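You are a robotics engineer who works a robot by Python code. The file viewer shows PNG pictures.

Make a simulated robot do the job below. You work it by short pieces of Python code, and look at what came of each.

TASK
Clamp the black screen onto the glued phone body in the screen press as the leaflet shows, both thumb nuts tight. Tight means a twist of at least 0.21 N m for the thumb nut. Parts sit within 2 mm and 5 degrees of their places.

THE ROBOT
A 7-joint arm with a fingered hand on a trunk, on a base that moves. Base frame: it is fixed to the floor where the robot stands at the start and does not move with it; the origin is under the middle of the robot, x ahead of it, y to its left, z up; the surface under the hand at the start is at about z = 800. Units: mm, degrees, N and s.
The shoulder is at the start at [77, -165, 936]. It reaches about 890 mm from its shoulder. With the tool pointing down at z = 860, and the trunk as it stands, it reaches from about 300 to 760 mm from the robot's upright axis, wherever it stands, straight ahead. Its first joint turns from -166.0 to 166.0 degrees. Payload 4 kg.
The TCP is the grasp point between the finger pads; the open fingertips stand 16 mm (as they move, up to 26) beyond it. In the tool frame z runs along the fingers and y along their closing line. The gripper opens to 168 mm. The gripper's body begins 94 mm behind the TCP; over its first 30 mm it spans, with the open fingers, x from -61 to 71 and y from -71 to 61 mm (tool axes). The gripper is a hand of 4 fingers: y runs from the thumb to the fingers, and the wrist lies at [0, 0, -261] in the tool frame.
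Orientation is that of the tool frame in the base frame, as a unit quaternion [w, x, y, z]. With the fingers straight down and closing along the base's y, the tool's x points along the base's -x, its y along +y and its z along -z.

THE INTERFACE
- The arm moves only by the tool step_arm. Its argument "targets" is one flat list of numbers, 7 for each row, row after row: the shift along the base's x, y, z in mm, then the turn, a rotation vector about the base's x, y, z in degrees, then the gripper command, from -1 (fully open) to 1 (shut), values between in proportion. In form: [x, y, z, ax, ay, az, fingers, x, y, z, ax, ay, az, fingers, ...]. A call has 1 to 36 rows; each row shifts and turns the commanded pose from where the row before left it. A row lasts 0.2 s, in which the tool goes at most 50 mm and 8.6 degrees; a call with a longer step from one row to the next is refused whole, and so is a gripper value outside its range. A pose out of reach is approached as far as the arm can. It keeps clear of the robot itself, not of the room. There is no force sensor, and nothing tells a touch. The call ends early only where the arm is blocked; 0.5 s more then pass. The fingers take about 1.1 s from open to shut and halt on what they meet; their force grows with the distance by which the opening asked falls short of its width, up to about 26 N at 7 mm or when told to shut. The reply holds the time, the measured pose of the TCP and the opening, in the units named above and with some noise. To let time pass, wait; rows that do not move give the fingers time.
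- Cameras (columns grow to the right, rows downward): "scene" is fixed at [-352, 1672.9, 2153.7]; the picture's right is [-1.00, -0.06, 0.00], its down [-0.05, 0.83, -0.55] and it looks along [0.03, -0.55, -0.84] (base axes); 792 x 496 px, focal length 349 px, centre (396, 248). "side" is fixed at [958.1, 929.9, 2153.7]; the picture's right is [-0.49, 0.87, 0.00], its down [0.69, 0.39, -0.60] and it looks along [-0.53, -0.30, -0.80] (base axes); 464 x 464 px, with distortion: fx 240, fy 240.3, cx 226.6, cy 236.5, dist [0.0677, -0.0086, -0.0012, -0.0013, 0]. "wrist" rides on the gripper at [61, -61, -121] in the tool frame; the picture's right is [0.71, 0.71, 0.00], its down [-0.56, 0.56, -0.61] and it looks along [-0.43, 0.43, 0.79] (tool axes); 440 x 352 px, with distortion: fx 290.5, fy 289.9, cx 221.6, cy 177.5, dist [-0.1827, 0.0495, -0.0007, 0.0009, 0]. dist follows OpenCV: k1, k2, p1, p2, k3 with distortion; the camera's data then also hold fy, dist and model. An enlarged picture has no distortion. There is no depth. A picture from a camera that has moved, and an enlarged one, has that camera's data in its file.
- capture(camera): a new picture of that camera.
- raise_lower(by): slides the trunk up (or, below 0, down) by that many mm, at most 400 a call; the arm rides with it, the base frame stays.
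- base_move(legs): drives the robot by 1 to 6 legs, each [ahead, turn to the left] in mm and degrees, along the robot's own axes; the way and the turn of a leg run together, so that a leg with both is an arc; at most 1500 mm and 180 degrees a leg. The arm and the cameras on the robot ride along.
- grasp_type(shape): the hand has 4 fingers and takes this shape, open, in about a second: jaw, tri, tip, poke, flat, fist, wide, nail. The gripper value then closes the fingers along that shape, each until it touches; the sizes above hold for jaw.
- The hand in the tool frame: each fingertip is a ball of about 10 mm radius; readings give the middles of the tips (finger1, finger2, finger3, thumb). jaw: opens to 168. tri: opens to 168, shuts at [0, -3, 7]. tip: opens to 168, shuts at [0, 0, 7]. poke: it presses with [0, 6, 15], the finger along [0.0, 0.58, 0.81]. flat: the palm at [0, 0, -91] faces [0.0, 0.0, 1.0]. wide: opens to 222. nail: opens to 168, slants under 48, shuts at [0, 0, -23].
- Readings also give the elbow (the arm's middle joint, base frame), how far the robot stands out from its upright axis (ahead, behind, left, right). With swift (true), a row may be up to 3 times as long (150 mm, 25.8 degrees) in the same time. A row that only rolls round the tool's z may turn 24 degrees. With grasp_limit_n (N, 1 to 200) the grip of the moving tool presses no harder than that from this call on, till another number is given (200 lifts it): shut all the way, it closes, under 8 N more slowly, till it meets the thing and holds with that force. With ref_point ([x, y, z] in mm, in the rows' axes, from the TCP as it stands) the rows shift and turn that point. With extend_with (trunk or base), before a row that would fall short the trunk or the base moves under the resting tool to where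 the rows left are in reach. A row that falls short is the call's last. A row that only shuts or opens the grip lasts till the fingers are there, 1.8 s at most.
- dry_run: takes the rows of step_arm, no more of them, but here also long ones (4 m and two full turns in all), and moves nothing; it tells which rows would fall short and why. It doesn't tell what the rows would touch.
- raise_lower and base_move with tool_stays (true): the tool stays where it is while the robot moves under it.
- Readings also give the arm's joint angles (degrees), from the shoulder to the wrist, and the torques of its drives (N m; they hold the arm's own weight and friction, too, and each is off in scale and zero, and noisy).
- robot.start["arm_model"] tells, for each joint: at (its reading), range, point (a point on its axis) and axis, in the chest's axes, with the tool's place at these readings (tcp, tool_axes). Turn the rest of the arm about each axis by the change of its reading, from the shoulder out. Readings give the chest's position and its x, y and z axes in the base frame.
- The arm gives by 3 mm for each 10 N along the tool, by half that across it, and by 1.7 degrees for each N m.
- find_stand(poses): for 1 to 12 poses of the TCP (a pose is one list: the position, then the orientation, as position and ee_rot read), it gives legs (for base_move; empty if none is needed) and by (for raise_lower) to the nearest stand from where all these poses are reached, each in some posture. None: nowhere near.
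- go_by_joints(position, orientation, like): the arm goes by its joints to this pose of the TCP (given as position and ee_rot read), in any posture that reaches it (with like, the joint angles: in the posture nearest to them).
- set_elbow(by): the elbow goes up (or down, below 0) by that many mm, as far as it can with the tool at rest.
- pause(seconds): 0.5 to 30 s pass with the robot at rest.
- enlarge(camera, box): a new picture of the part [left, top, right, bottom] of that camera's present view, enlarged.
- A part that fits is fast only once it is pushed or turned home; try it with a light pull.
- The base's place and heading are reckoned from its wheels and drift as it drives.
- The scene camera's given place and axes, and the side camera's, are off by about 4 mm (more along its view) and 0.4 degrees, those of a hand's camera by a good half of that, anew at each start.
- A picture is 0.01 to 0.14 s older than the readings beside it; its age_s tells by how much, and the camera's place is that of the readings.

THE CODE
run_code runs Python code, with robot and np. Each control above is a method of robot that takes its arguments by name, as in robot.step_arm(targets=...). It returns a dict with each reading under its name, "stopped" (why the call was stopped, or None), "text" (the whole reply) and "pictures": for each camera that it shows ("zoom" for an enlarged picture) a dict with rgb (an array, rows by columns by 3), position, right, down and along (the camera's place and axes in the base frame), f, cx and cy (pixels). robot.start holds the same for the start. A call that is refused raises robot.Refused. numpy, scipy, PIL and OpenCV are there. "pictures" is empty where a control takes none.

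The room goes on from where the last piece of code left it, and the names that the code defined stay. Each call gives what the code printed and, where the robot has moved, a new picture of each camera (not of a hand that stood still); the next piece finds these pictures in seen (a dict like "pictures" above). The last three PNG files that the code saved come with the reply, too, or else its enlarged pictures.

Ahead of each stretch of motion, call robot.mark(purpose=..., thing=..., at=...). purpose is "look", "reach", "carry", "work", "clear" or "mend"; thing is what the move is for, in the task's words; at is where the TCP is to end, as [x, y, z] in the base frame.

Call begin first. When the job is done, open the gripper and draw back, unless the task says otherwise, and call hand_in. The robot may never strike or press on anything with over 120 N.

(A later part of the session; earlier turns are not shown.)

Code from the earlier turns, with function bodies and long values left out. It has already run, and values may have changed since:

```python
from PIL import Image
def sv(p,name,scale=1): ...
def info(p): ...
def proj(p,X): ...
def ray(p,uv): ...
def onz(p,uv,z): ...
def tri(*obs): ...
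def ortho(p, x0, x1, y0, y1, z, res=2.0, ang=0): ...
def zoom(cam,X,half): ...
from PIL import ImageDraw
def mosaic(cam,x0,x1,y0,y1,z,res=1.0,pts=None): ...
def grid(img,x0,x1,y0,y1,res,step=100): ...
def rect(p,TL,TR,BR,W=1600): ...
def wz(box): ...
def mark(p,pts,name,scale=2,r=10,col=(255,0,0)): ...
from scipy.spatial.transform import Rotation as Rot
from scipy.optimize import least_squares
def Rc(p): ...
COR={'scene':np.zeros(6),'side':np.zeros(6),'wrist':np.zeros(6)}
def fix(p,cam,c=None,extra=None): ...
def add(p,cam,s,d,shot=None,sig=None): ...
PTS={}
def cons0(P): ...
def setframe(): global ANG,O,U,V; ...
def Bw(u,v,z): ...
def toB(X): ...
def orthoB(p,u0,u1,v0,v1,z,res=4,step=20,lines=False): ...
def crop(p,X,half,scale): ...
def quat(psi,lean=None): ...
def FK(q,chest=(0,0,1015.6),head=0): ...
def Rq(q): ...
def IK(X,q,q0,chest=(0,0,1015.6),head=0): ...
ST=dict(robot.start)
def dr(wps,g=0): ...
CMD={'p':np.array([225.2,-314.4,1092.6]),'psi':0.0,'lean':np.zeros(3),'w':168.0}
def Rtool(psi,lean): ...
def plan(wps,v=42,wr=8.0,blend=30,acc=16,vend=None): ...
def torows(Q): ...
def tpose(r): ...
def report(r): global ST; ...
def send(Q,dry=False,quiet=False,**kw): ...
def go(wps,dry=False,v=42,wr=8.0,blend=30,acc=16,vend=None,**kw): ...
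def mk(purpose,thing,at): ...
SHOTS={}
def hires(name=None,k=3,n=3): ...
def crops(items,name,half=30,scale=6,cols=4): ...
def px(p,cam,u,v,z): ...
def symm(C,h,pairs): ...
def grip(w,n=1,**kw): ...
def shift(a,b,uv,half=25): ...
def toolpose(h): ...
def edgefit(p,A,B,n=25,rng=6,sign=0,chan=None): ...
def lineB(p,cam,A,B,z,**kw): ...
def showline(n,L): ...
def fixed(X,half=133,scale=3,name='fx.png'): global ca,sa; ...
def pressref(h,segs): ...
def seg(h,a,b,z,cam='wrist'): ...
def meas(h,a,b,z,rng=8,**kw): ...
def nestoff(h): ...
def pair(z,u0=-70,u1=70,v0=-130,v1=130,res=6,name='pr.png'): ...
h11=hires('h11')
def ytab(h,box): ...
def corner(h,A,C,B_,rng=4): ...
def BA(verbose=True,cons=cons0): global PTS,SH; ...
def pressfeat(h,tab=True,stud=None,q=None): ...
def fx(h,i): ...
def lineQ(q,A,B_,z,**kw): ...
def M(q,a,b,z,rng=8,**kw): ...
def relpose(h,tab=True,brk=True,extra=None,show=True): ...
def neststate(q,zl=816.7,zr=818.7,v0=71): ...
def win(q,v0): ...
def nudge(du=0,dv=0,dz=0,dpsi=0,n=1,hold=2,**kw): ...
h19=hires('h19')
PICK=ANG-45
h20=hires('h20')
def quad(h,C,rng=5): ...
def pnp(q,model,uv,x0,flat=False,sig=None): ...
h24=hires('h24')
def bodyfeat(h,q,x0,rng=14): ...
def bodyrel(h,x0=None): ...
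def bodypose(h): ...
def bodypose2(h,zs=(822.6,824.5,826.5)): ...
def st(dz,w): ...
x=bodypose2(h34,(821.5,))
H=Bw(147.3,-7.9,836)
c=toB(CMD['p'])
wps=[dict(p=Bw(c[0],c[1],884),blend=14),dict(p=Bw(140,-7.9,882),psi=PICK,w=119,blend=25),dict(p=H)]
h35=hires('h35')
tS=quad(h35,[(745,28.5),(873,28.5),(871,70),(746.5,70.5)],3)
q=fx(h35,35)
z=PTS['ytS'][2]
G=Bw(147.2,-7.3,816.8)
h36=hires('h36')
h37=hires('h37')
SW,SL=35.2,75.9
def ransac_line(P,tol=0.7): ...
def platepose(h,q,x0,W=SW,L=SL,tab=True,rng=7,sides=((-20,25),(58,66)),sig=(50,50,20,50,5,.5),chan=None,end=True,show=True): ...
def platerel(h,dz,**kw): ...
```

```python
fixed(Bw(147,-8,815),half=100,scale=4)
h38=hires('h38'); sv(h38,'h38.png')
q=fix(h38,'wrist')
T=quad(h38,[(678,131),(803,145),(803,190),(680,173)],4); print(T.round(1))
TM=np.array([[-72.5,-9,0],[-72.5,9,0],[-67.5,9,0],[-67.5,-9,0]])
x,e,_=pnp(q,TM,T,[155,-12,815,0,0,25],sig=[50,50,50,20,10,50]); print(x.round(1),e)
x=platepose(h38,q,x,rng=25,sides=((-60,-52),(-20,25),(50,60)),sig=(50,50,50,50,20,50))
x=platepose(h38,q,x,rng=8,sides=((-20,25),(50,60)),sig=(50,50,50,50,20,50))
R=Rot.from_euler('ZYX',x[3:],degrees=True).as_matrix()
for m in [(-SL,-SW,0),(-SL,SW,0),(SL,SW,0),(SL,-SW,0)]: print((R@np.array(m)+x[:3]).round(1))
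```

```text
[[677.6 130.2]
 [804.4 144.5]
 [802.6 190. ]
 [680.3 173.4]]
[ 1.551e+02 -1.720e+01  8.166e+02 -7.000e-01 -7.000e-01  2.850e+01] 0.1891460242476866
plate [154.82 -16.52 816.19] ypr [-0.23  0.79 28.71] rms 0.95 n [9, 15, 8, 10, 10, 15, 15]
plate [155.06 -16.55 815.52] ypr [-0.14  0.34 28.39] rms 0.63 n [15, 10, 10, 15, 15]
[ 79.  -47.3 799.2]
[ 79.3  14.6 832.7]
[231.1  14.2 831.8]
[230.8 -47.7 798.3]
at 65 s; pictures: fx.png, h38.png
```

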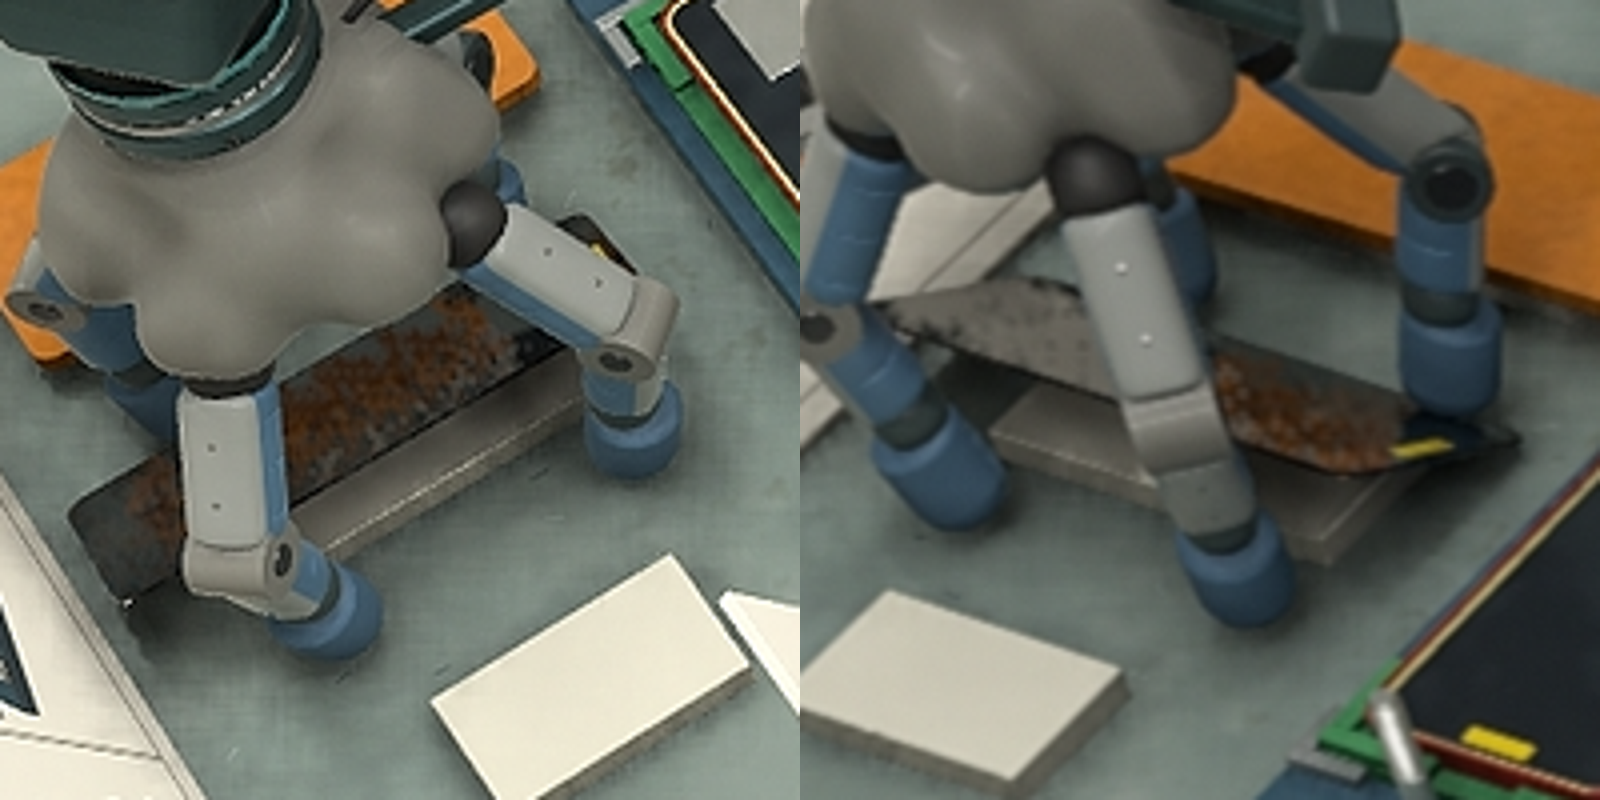

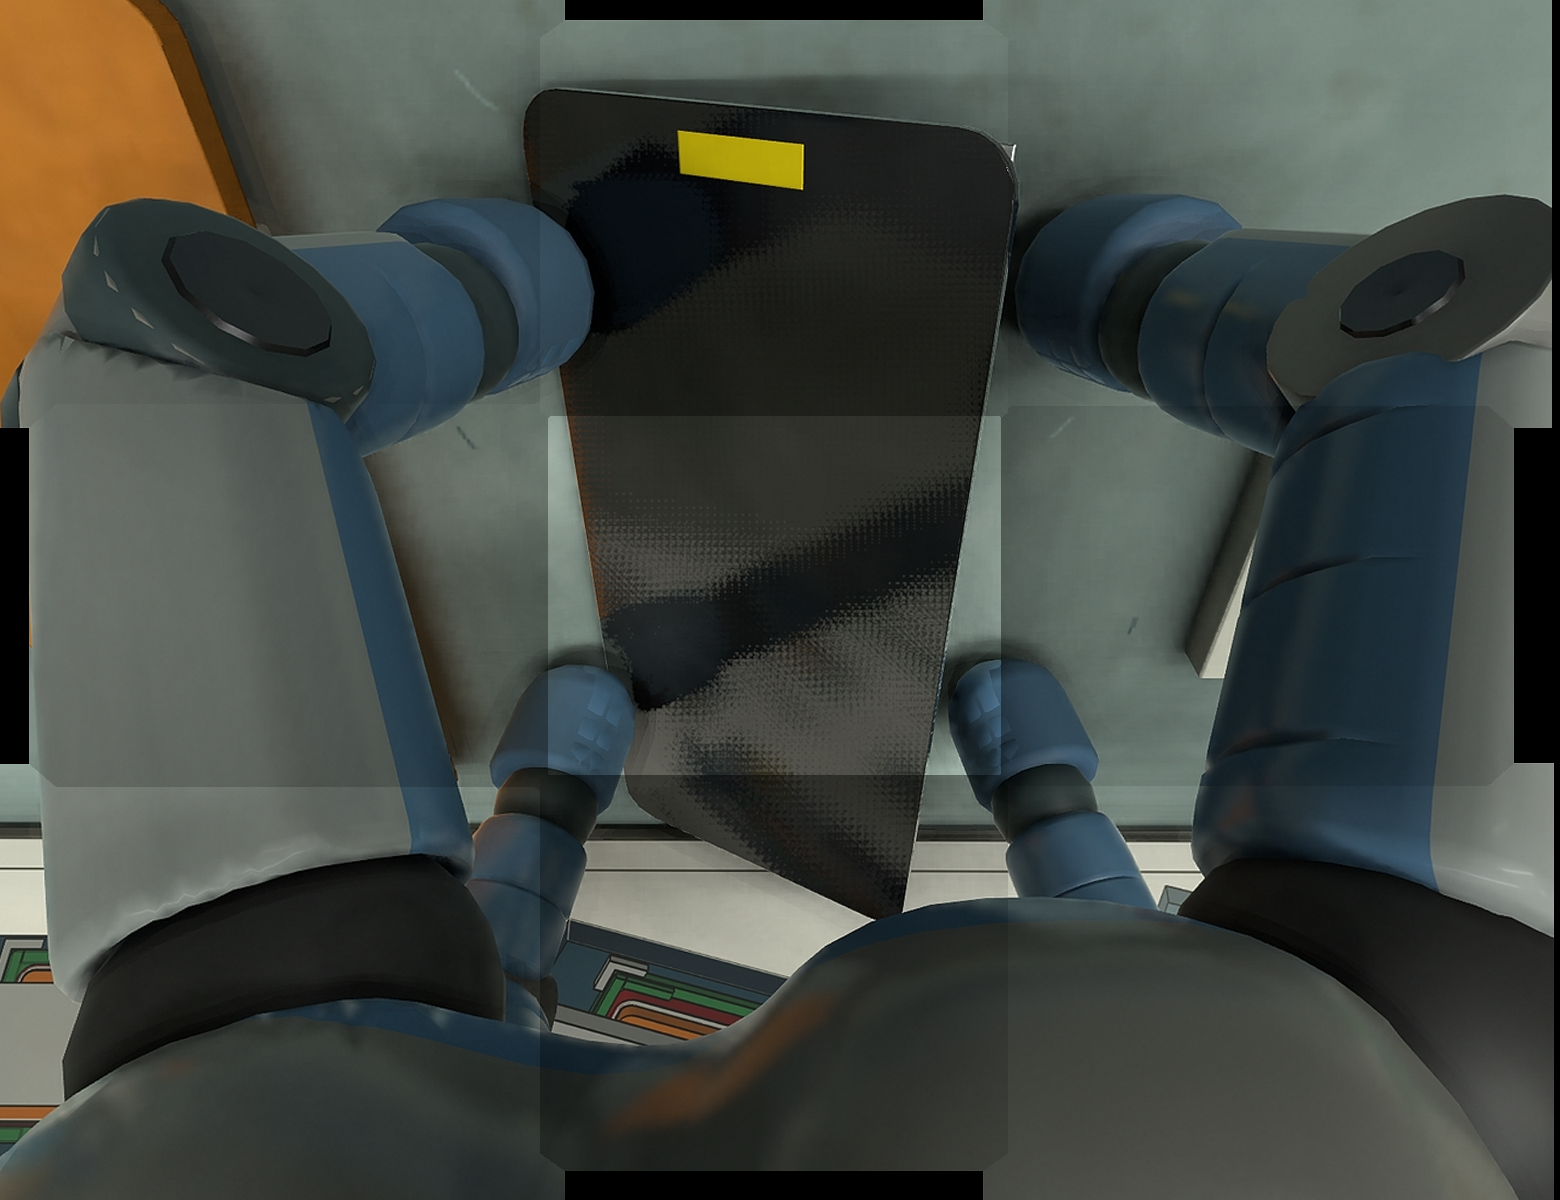

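```python
mk('mend','black screen',CMD['p']+[0,0,13])
r=nudge(dz=13,n=9,hold=2)
h39=hires('h39'); sv(h39,'h39.png')
q=fix(h39,'wrist'); x=platepose(h39,q,[155,-14,808,0,0,0],rng=25,sides=((-20,15),(55,62)),sig=(50,50,5,50,2,2)); x=platepose(h39,q,x,rng=6,sides=((-20,15),(55,62)),sig=(50,50,5,50,2,2))
print('tool',toB(toolpose(h39)[0]).round(2))
fixed(Bw(147,-8,815),half=100,scale=4)
```

```text
t 67.8 stop None | B [148.   -7.2 829.3] err [ 0.8  0.1 -0.5] psi -66.17 / -66.31 lean [-0.35  0.09  0.  ] w 96.3
  q [43.0, -59.3, 21.8, 107.8, 0.3, 50.5, -7.7] tau [-0.06, -0.24, -12.2, -5.61, 0.07, 0.08, 0.0] chest [-0.5, -0.1, 1015.5]
  tips [[58.1, 0.6, 6.9], [0.2, 57.6, 6.6], [-57.2, 0.6, 6.2], [-0.2, -57.6, 6.1]]
plate [155.85 -11.17 808.34] ypr [ 0.48 -1.27  0.45] rms 0.92 n [15, 12, 15, 15, 15]
plate [155.85 -11.18 808.34] ypr [ 0.47 -1.28  0.48] rms 0.94 n [15, 13, 15, 15, 15]
tool [147.61  -7.83 828.24]
at 68 s; pictures: scene, wrist, side, h39.png, fx.png
```

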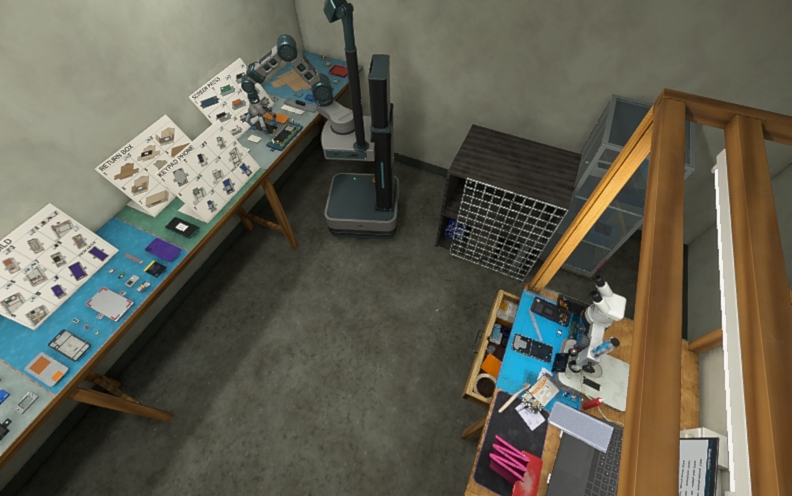

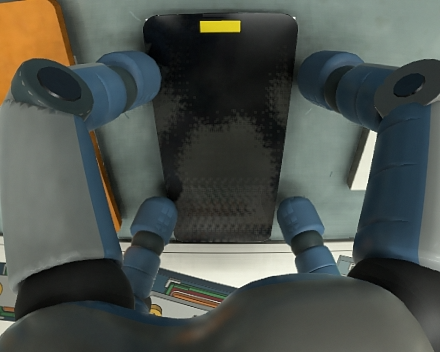

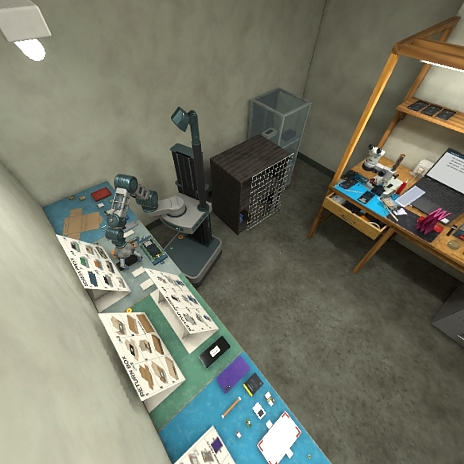

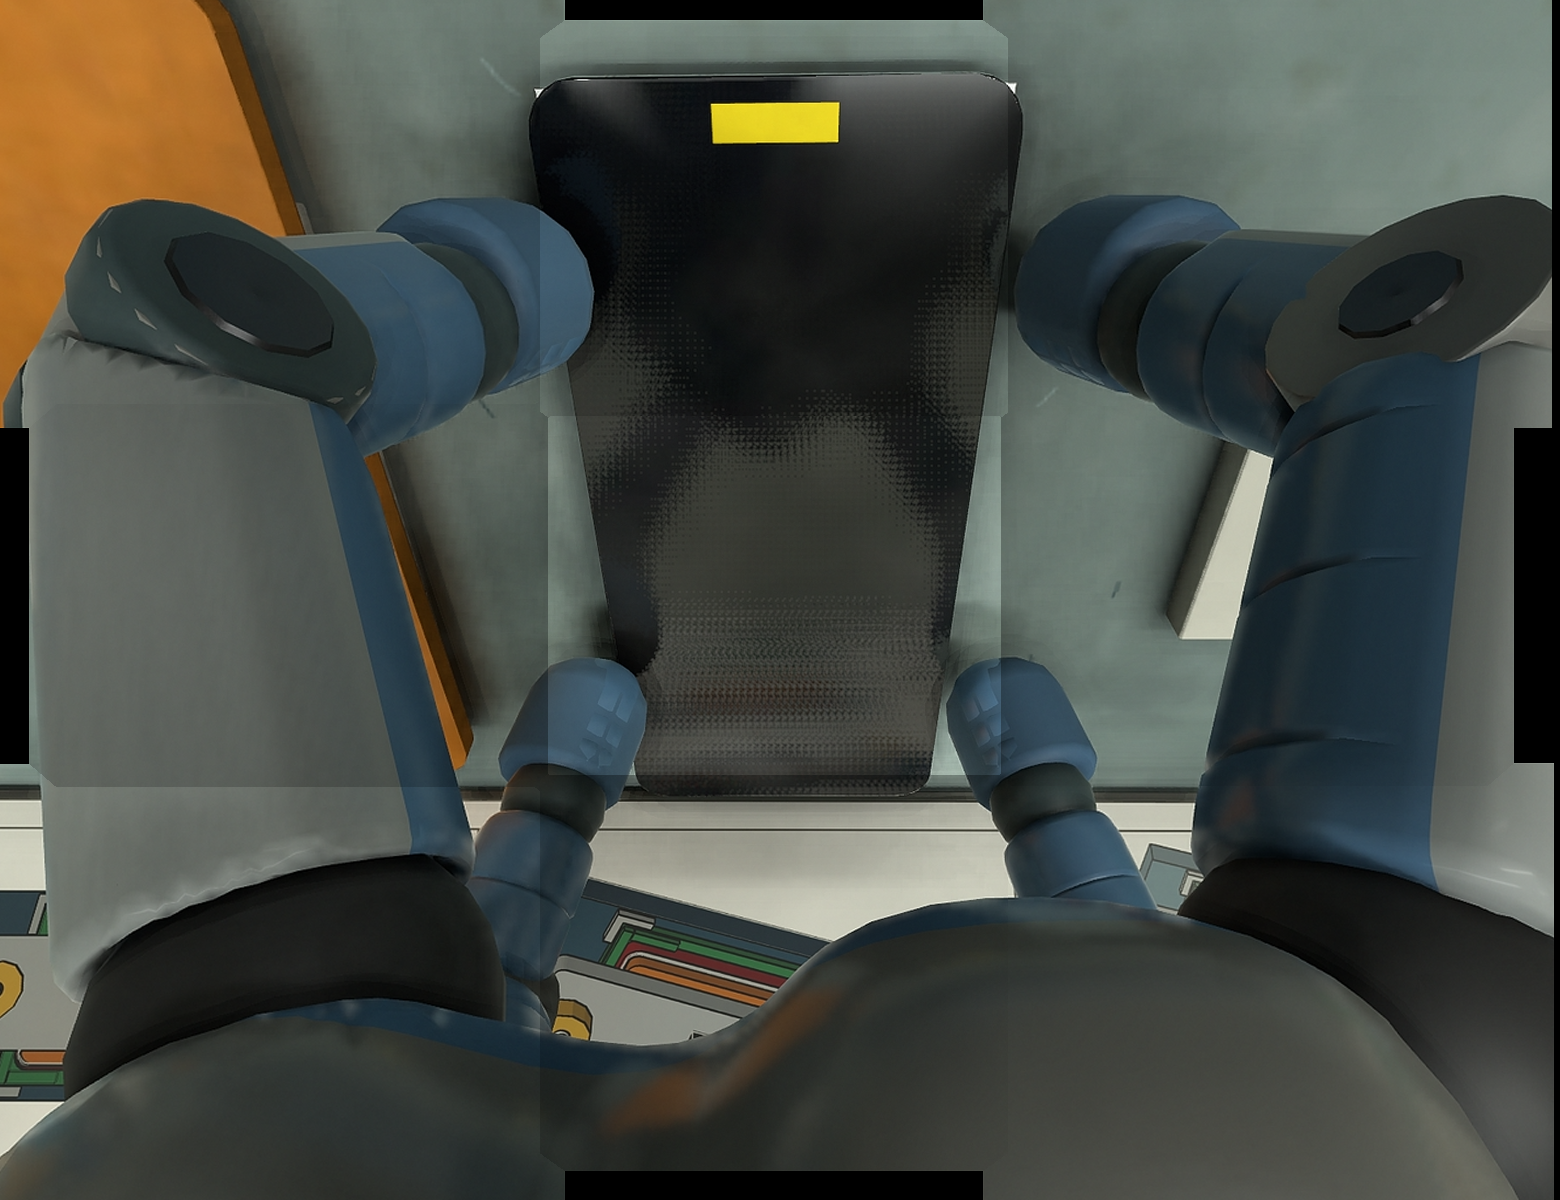

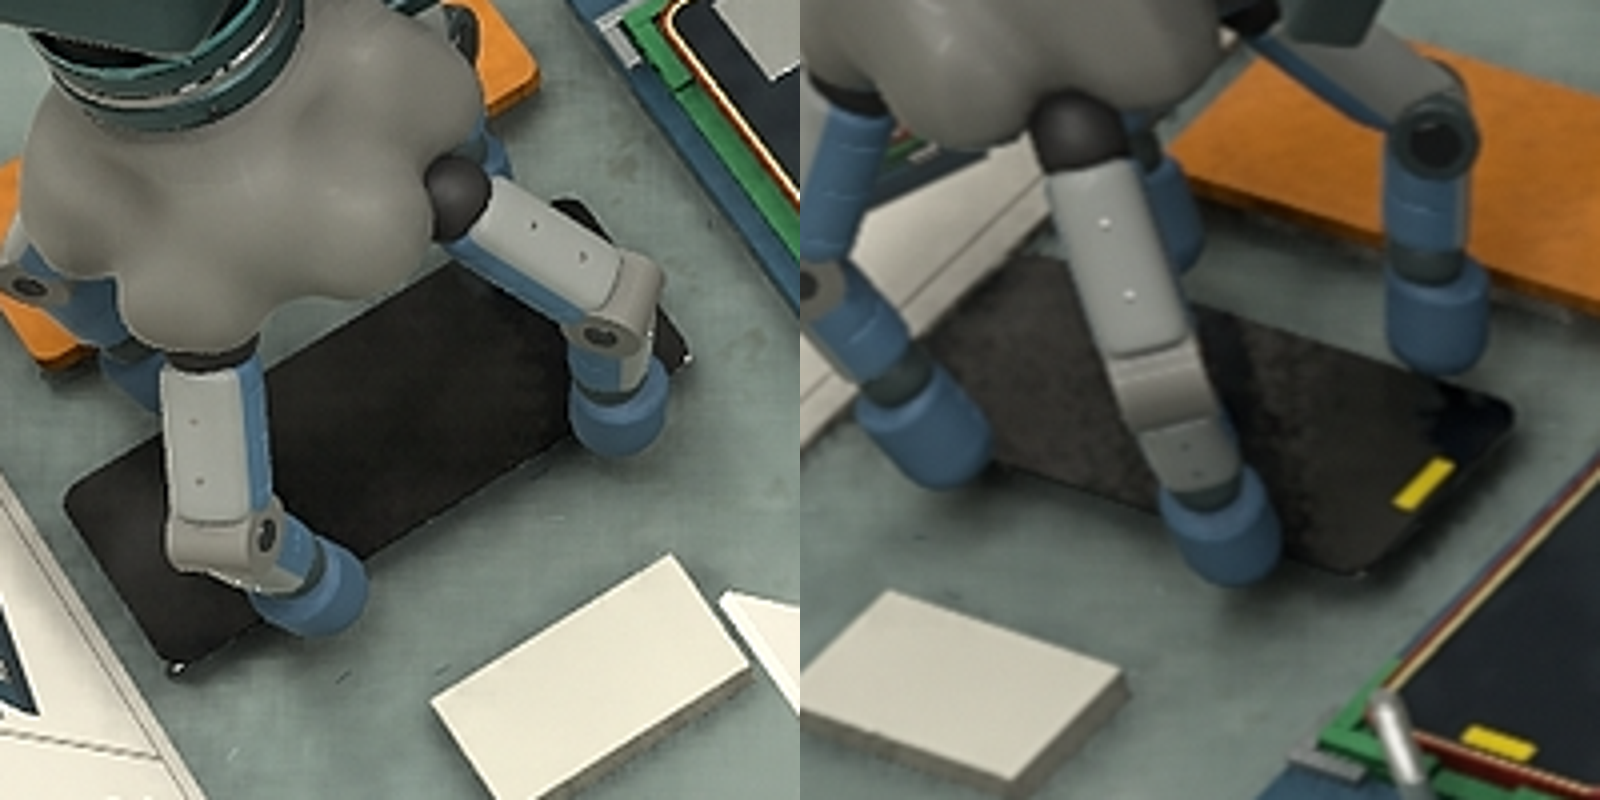

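```python
h=hires('scr_retry0'); print(type(h),[k for k in h if k!='rgb'])
Image.fromarray(h['rgb']).save('h.png')
x=platerel(h,-21,chan=(1,1,1))
fixed(Bw(150,-11,810))
print(list(SHOTS))
```

```text
<class 'dict'> ['position', 'right', 'down', 'along', 'f', 'cx', 'cy', 'tcp', 'quat', 'tips', 'cmd']
plate [154.54  -9.22 808.07] ypr [2.13 3.77 1.36] rms 2.49 n [6, 9, 8, 11, 15]
  rel [  6.94  -1.39 -20.17] tool [147.61  -7.83 828.24]
['h1', 'h2', 'h3', 'h4', 'h5', 'h6', 'h7', 'h8', 'h9', 'h10', 'h11', 'h12', 'h13', 'h14', 'h15', 'h16', 'h17', 'h18', 'h19', 'h20', 'h21', 'h22', 'h23', 'h24', 'h25', 'h26', 'h27', 'h28', 'h29', 'h30', 'h31', 'h32', 'h33', 'h34', 'h35', 'h36', 'h37', 'h38', 'h39', 'scr_retry0']
at 68 s; pictures: h.png, fx.png
```

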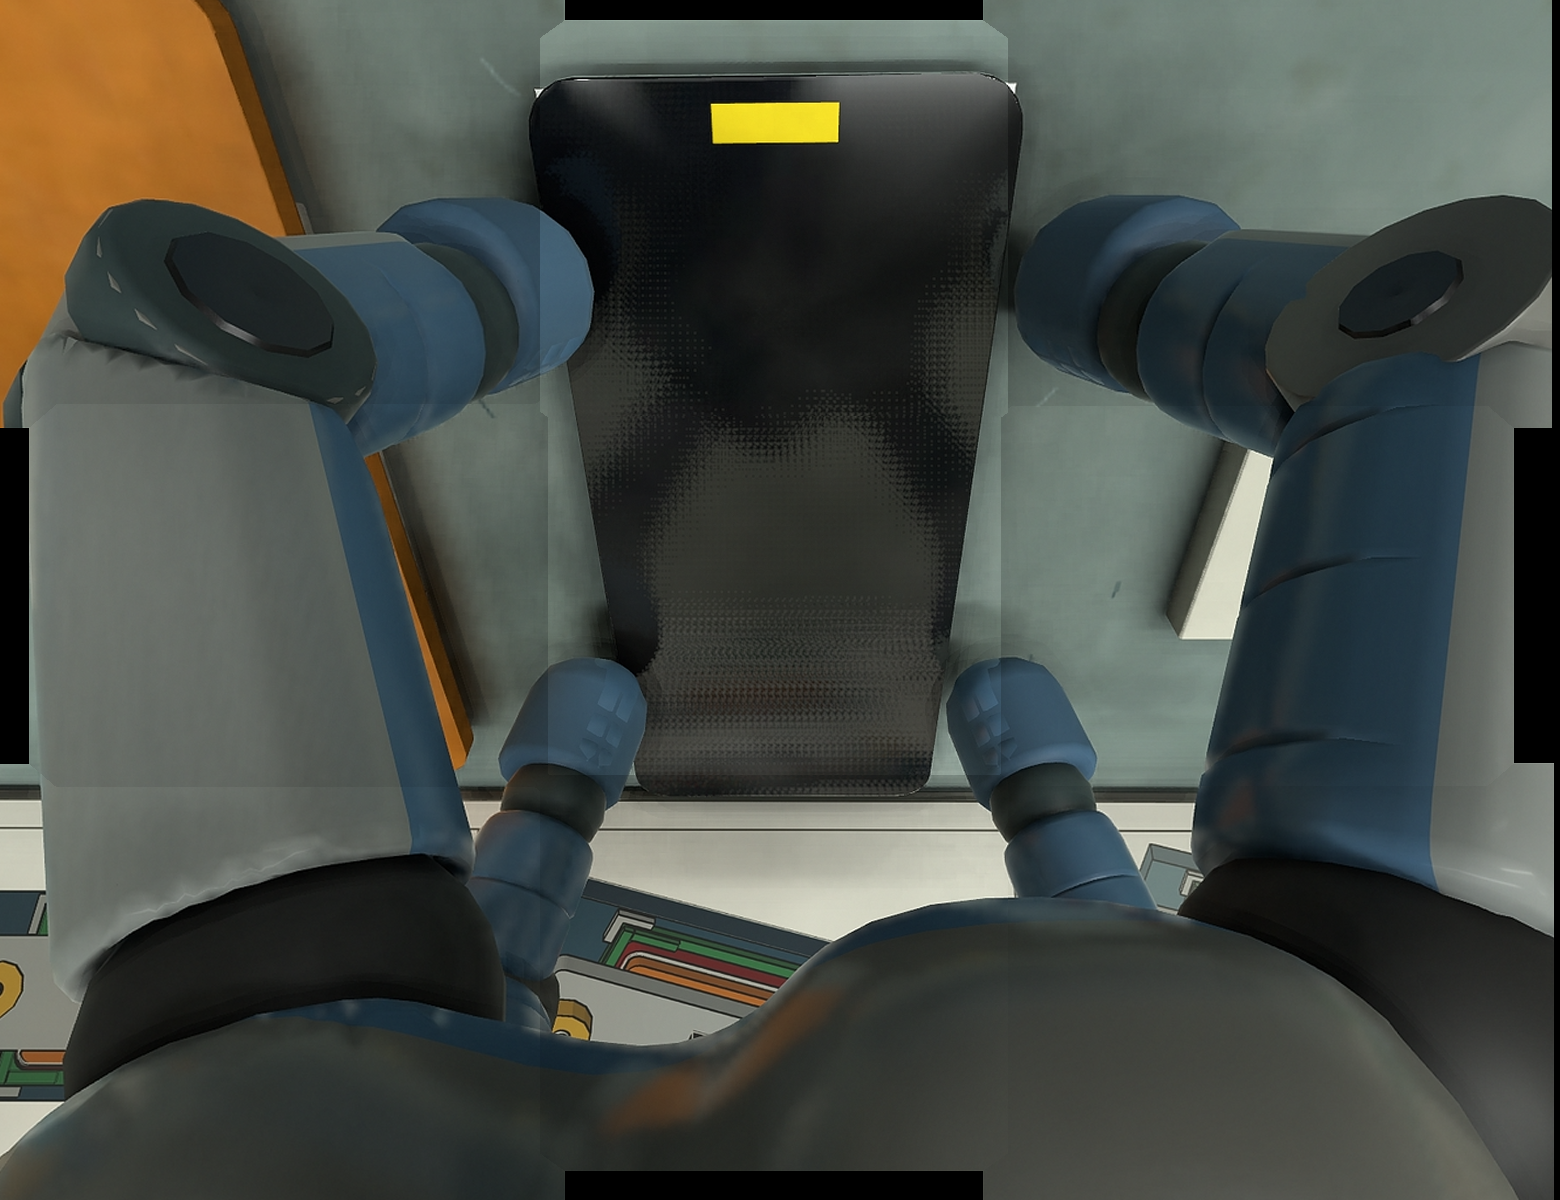

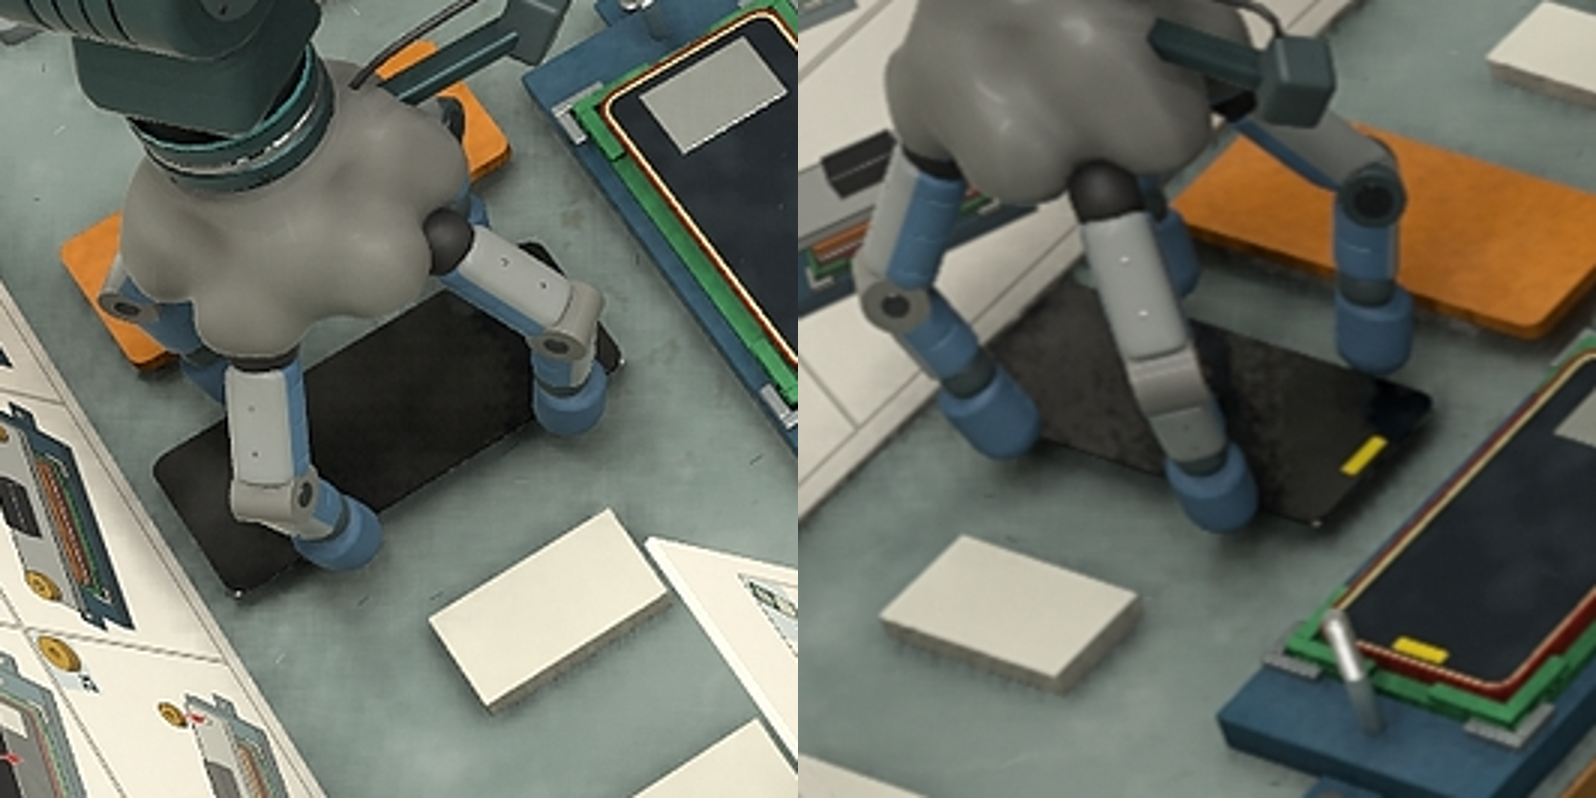

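```python
tp=toB(toolpose(h)[0]); q=fix(h,'wrist')
for sig in [(50,50,.3,50,.1,.1),(50,50,20,50,5,5)]:
    x=platepose(h,q,[155.5,-11.2,808.1,0.5,0,0],sides=((-66,-58),(-18,18)),sig=sig,rng=5)
    print('rel',(x[:3]-tp).round(2),'tool',tp.round(2),'psi',tpose(ST)[0]-PICK)
im=Image.fromarray(h['rgb']); d=ImageDraw.Draw(im)
def outline(q,x,W,L,d,col=(255,0,255)):
    m=np.array([[-L,-W,0],[-L,W,0],[L,W,0],[L,-W,0],[-L,-W,0]]); B_=m@Rot.from_euler('ZYX',x[3:],degrees=True).as_matrix().T+x[:3]
    uv=proj(q,[Bw(*b) for b in B_]); d.line([tuple(a) for a in uv],fill=col)
outline(q,x,SW,SL,d); im.crop((400,0,1200,850)).resize((1200,1275)).save('h.png')
print(ST['fingertips'], ST['position'])
```

```text
plate [155.61 -11.1  808.4 ] ypr [ 0.54 -0.11  0.06] rms 0.33 n [12, 15, 15, 15, 11]
rel [  8.01  -3.27 -19.84] tool [147.61  -7.83 828.24] psi 0.24112565827502408
plate [155.61 -11.15 808.41] ypr [ 0.53 -0.13  0.39] rms 0.27 n [12, 15, 15, 15, 10]
rel [  8.    -3.32 -19.83] tool [147.61  -7.83 828.24] psi 0.24112565827502408
[[58.1, 0.6, 6.9], [0.2, 57.6, 6.6], [-57.2, 0.6, 6.2], [-0.2, -57.6, 6.1]] [540.7, -8.9, 829.3]
at 68 s; pictures: h.png
```

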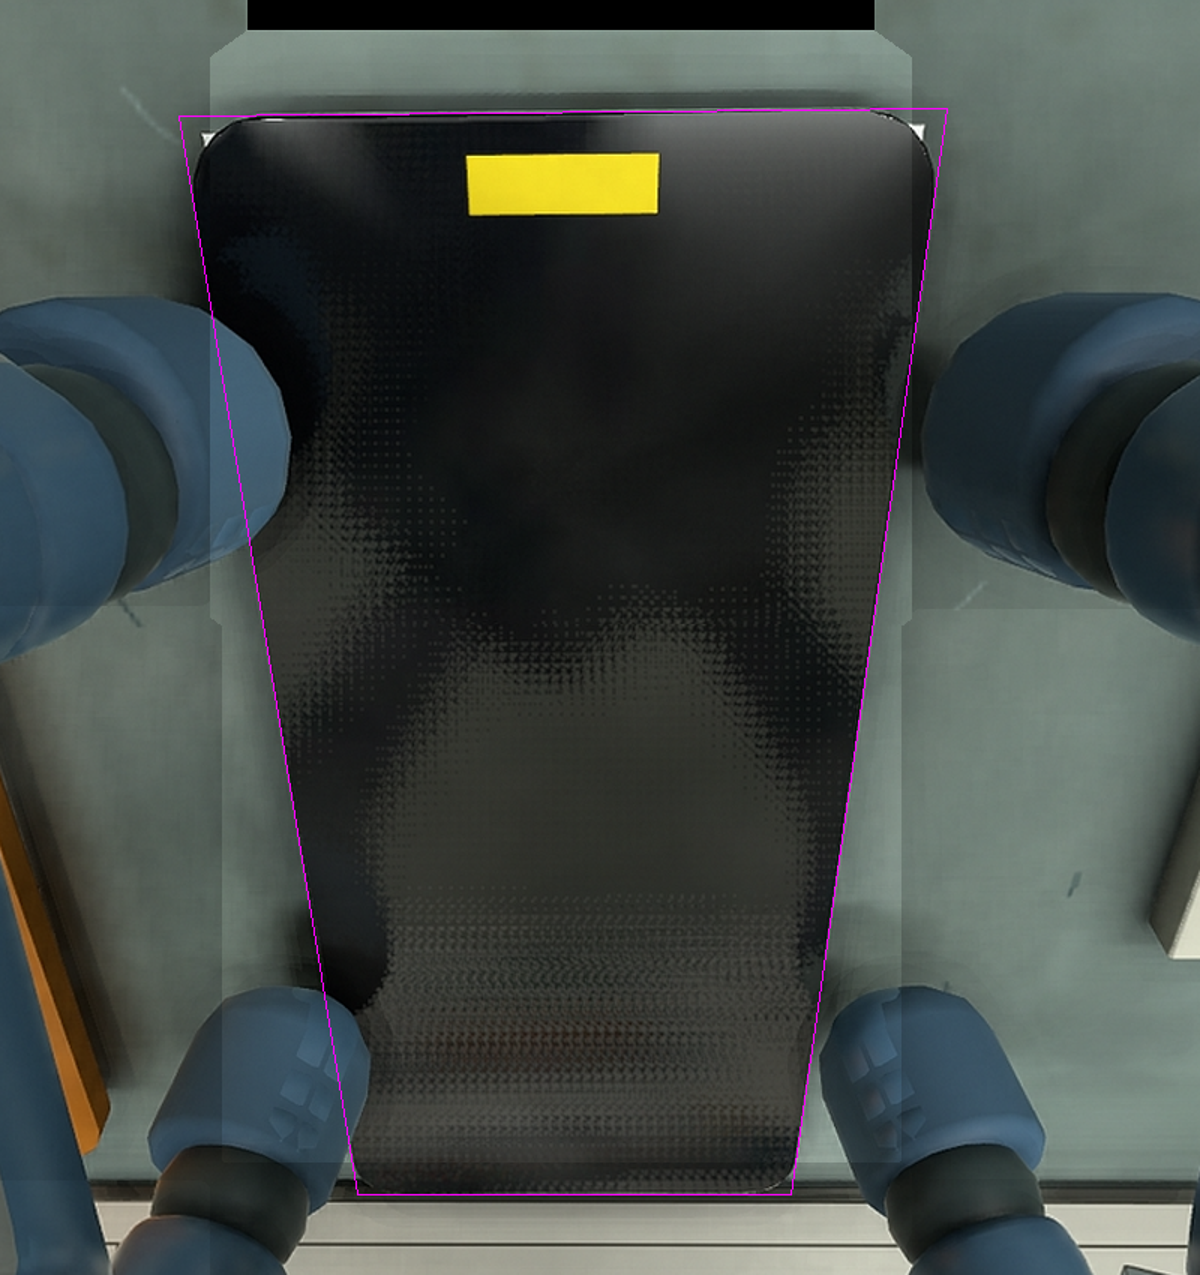

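```python
b=toB(CMD['p']); print(ST['joint torques'])
T=Bw(b[0]+8,b[1]-3.3,815.6)
mk('mend','black screen',T)
r=go([dict(p=Bw(b[0]+8,b[1]-3.3,830.5),psi=CMD['psi']+0.3,w=114,blend=3),dict(p=T)],v=9,acc=5,vend=2.5,grasp_limit_n=5)
h=hires('scr_retry1'); tp=toB(toolpose(h)[0]); q=fix(h,'wrist')
x=platepose(h,q,[tp[0],tp[1],tp[2]-6,0.5,0,0],sides=((-66,-60),(-18,18)),sig=(50,50,20,50,2,2),rng=6,tab=False)
print('rel',(x[:3]-tp).round(2),'tool',tp.round(2),'psi',tpose(ST)[0]-PICK)
im=Image.fromarray(h['rgb']); d=ImageDraw.Draw(im); outline(q,x,SW,SL,d); im.save('h.png')
```

```text
[-0.06, -0.24, -12.2, -5.61, 0.07, 0.08, 0.0]
t 69.3 stop None | B [155.4 -11.8 816.8] err [ 0.2 -1.2  1.2] psi -65.76 / -66.01 lean [-0.13  0.22  0.  ] w 112.9
  q [43.1, -58.2, 24.2, 107.2, 0.1, 48.8, -9.2] tau [0.23, 0.09, -11.44, -4.4, 0.06, 0.17, -0.02] chest [-0.6, -0.0, 1015.5]
  tips [[65.7, -0.1, 7.2], [-0.3, 66.6, 6.1], [-66.2, -0.1, 6.4], [-0.4, -66.2, 6.5]]
plate [157.83 -11.7  808.16] ypr [0.57 0.13 0.43] rms 0.17 n [15, 15, 15, 15, 15]
rel [ 2.36  0.03 -7.16] tool [155.47 -11.73 815.32] psi 0.6541766362195176
at 69 s; pictures: scene, wrist, side, h.png
```

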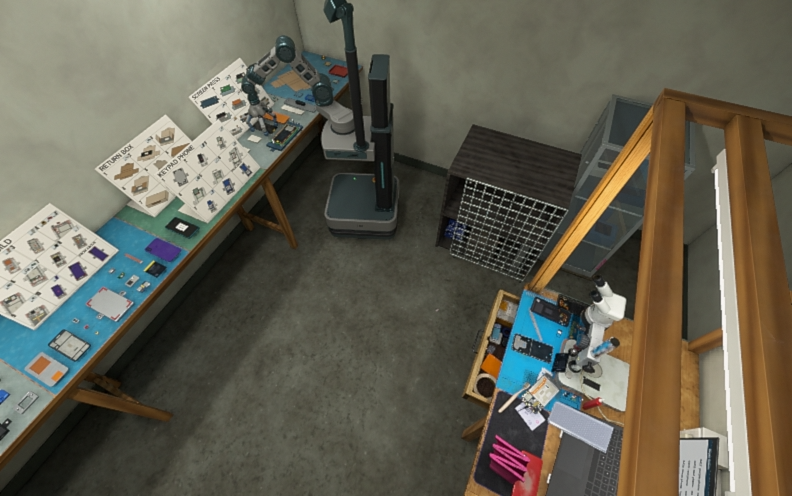

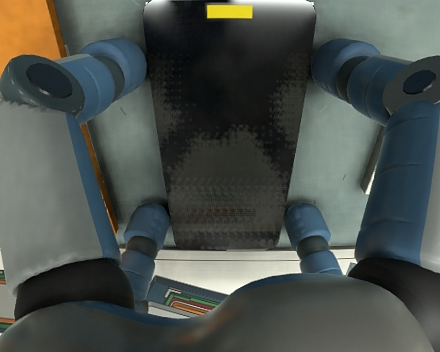

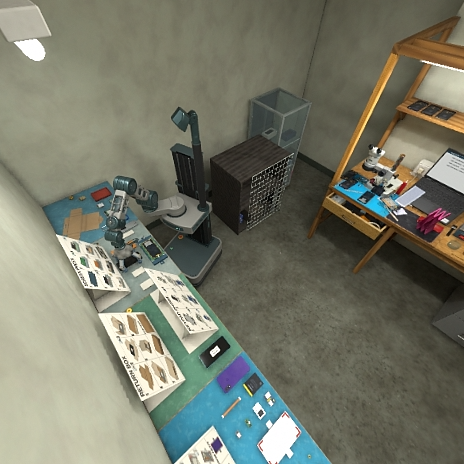

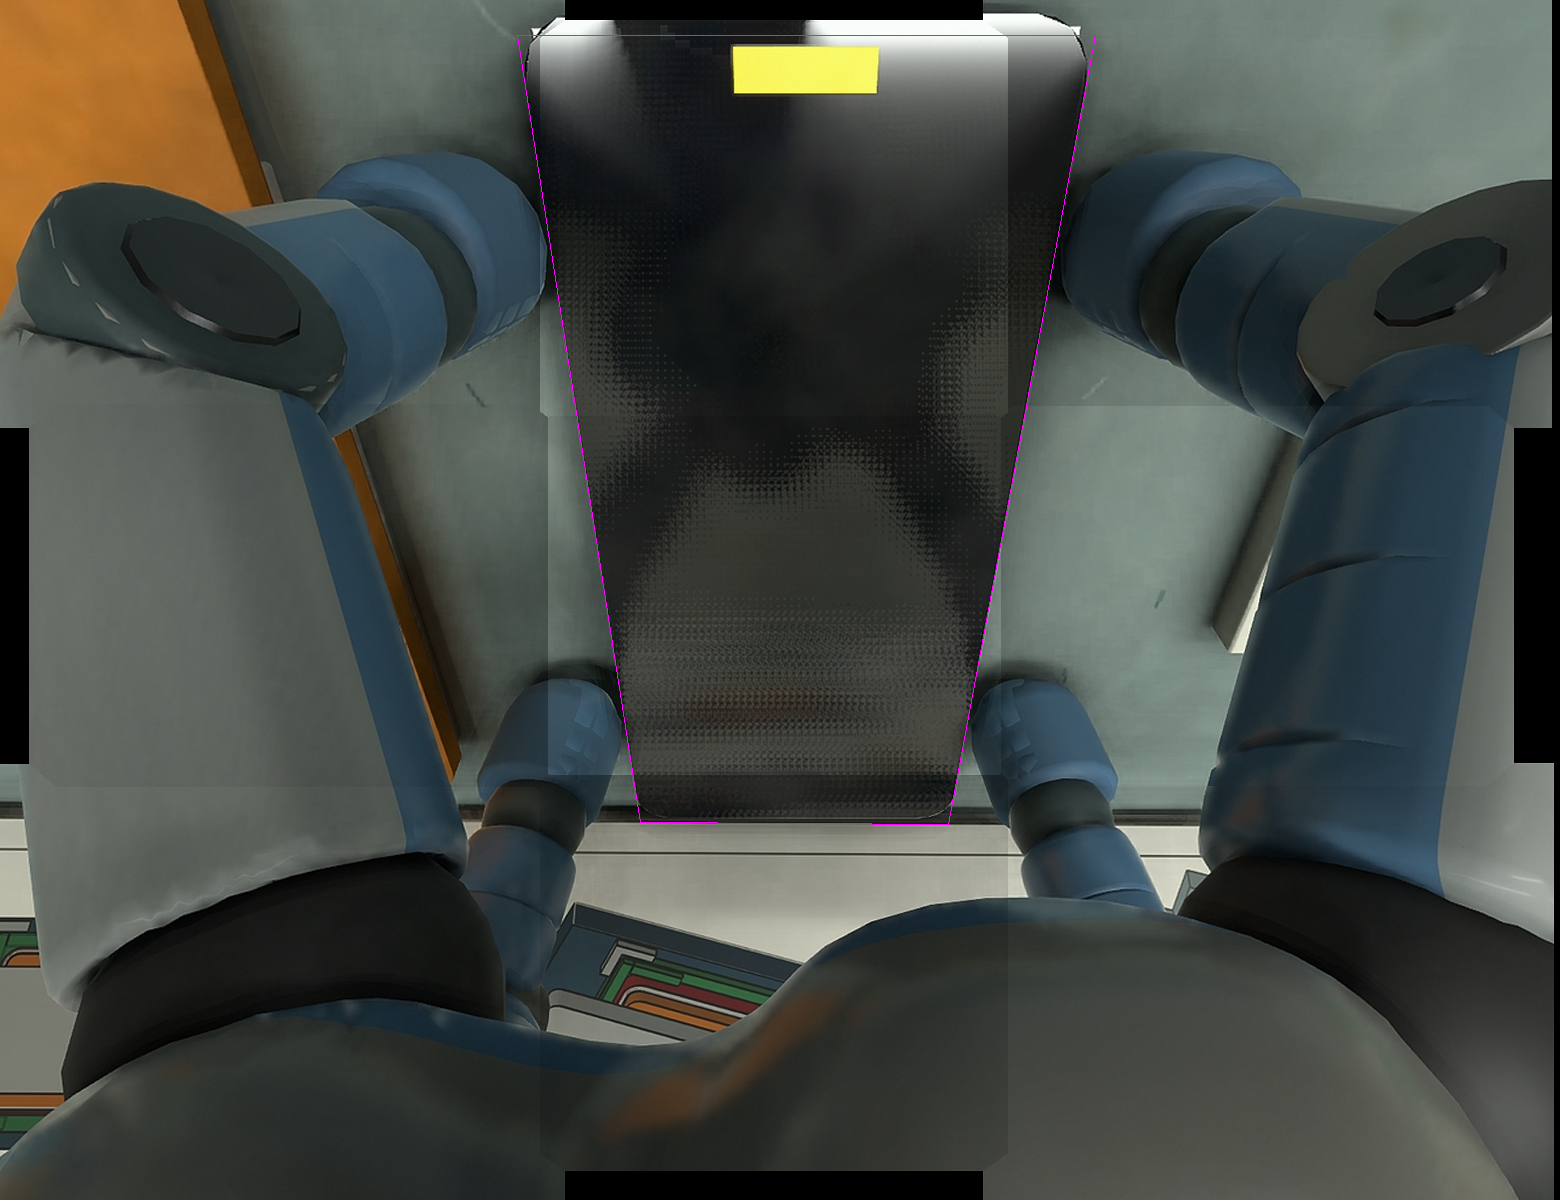

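```python
h0=h
nudge(dz=-1.2,hold=1)
h=hires('scr_retry2'); tp=toB(toolpose(h)[0]); q=fix(h,'wrist')
x=platepose(h,q,[tp[0],tp[1],tp[2]-6.5,0.5,0,0],sides=((-66,-60),(-18,18)),sig=(.1,50,20,50,2,2),rng=6,tab=False,end=False)
print('rel',(x[:3]-tp).round(2),'tool',tp.round(2),'psi',tpose(ST)[0]-PICK)
for hh in (h0,h): print(ytab(hh,(680,22,930,130)))
print(shift(h0,h,(1160,598)),shift(h0,h,(1095,388)),shift(h0,h,(475,395)))
```

```text
t 69.8 stop None | B [155.5 -11.8 816.5] err [ 0.3 -1.2  2.1] psi -65.66 / -66.01 lean [0.16 0.03 0.  ] w 112.2
  q [43.2, -58.2, 24.2, 107.3, -0.1, 48.5, -9.2] tau [0.2, -0.12, -11.09, -4.17, 0.02, -0.05, 0.04] chest [-0.8, -0.2, 1015.5]
  tips [[65.7, -0.1, 7.2], [-0.3, 66.6, 6.1], [-66.2, -0.1, 6.4], [-0.6, -67.4, 5.5]]
plate [154.19 -10.77 808.69] ypr [ 0.65  0.06 -0.  ] rms 0.14 n [15, 15, 15, 15]
rel [-0.    0.11 -6.9 ] tool [154.19 -10.88 815.59] psi 0.7504425721555776
[805.34561811  70.04628555]
[806.24418945  69.35250694]
[-0.27 -0.4 ] [ 9.05 -8.95] [-1.1   0.14]
at 70 s; pictures: scene, wrist, side, 586_zoom.png, 587_zoom.png, 588_zoom.png
```

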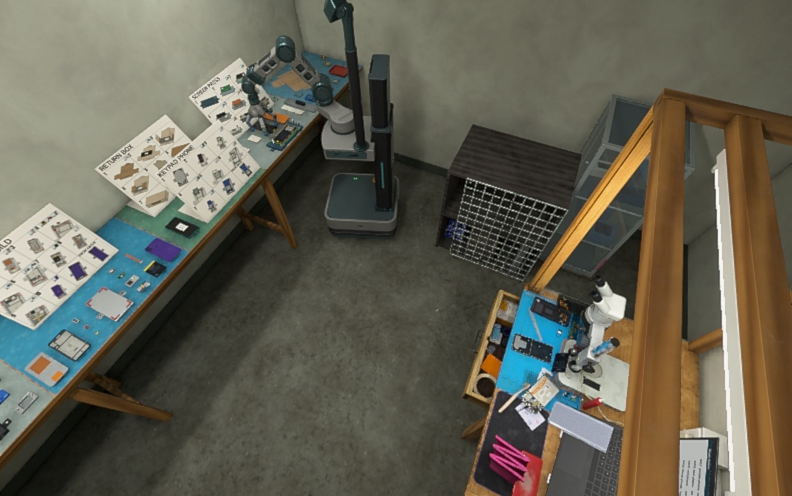

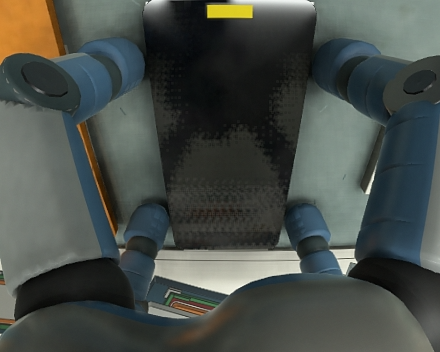

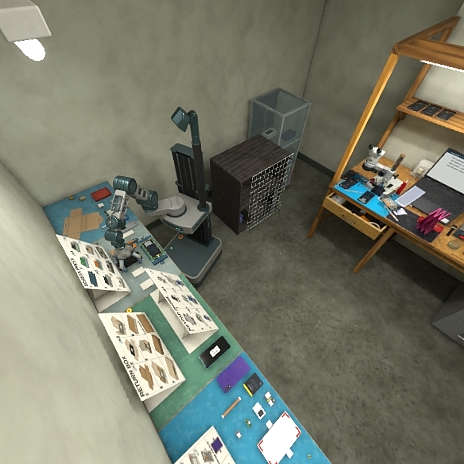

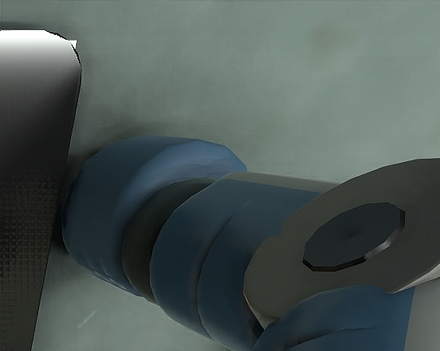

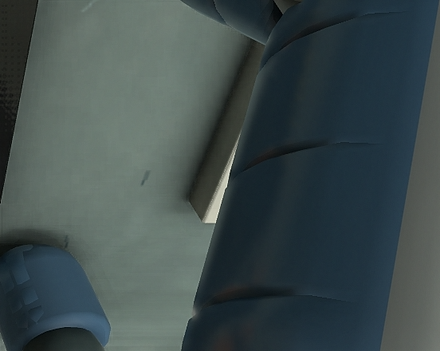

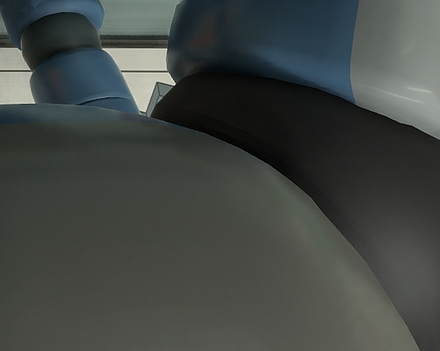

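```python
mk('reach','black screen',Bw(*toB(CMD['p'])[:2],816.5))
nudge(dz=2.1,hold=0,quiet=True)
grip(100,n=5,grasp_limit_n=5)
h=hires('scr_retry3'); tp=toB(toolpose(h)[0]); q=fix(h,'wrist')
x=platepose(h,q,[tp[0],tp[1],tp[2]-7,0.5,0,0],sides=((-66,-60),(-18,18)),sig=(10,50,20,50,10,10),rng=6,tab=True,end=False)
print('rel',(x[:3]-tp).round(2),'tool',tp.round(2),'psi',tpose(ST)[0]-PICK)
im=Image.fromarray(h['rgb']); d=ImageDraw.Draw(im); outline(q,x,SW,SL,d); im.save('h.png')
fixed(Bw(155,-11,810))
```

```text
t 71.8 stop None | B [155.4 -11.4 817. ] err [ 0.2 -0.8  0.5] psi -65.66 / -66.01 lean [0. 0. 0.] w 101.4
  q [43.1, -58.2, 24.1, 107.2, 0.0, 48.8, -9.2] tau [0.31, 0.19, -12.01, -4.79, 0.28, 0.32, -0.01] chest [-0.5, -0.0, 1015.5]
  tips [[60.6, -0.6, 7.1], [0.1, 62.4, 7.6], [-58.5, 0.5, 7.0], [0.1, -60.6, 7.8]]
plate [154.87 -10.58 808.57] ypr [0.78 0.13 0.02] rms 0.19 n [15, 15, 15, 15]
rel [-0.18  0.82 -7.34] tool [155.05 -11.4  815.91] psi 0.7504425721555776
at 72 s; pictures: scene, wrist, side, h.png, fx.png
```

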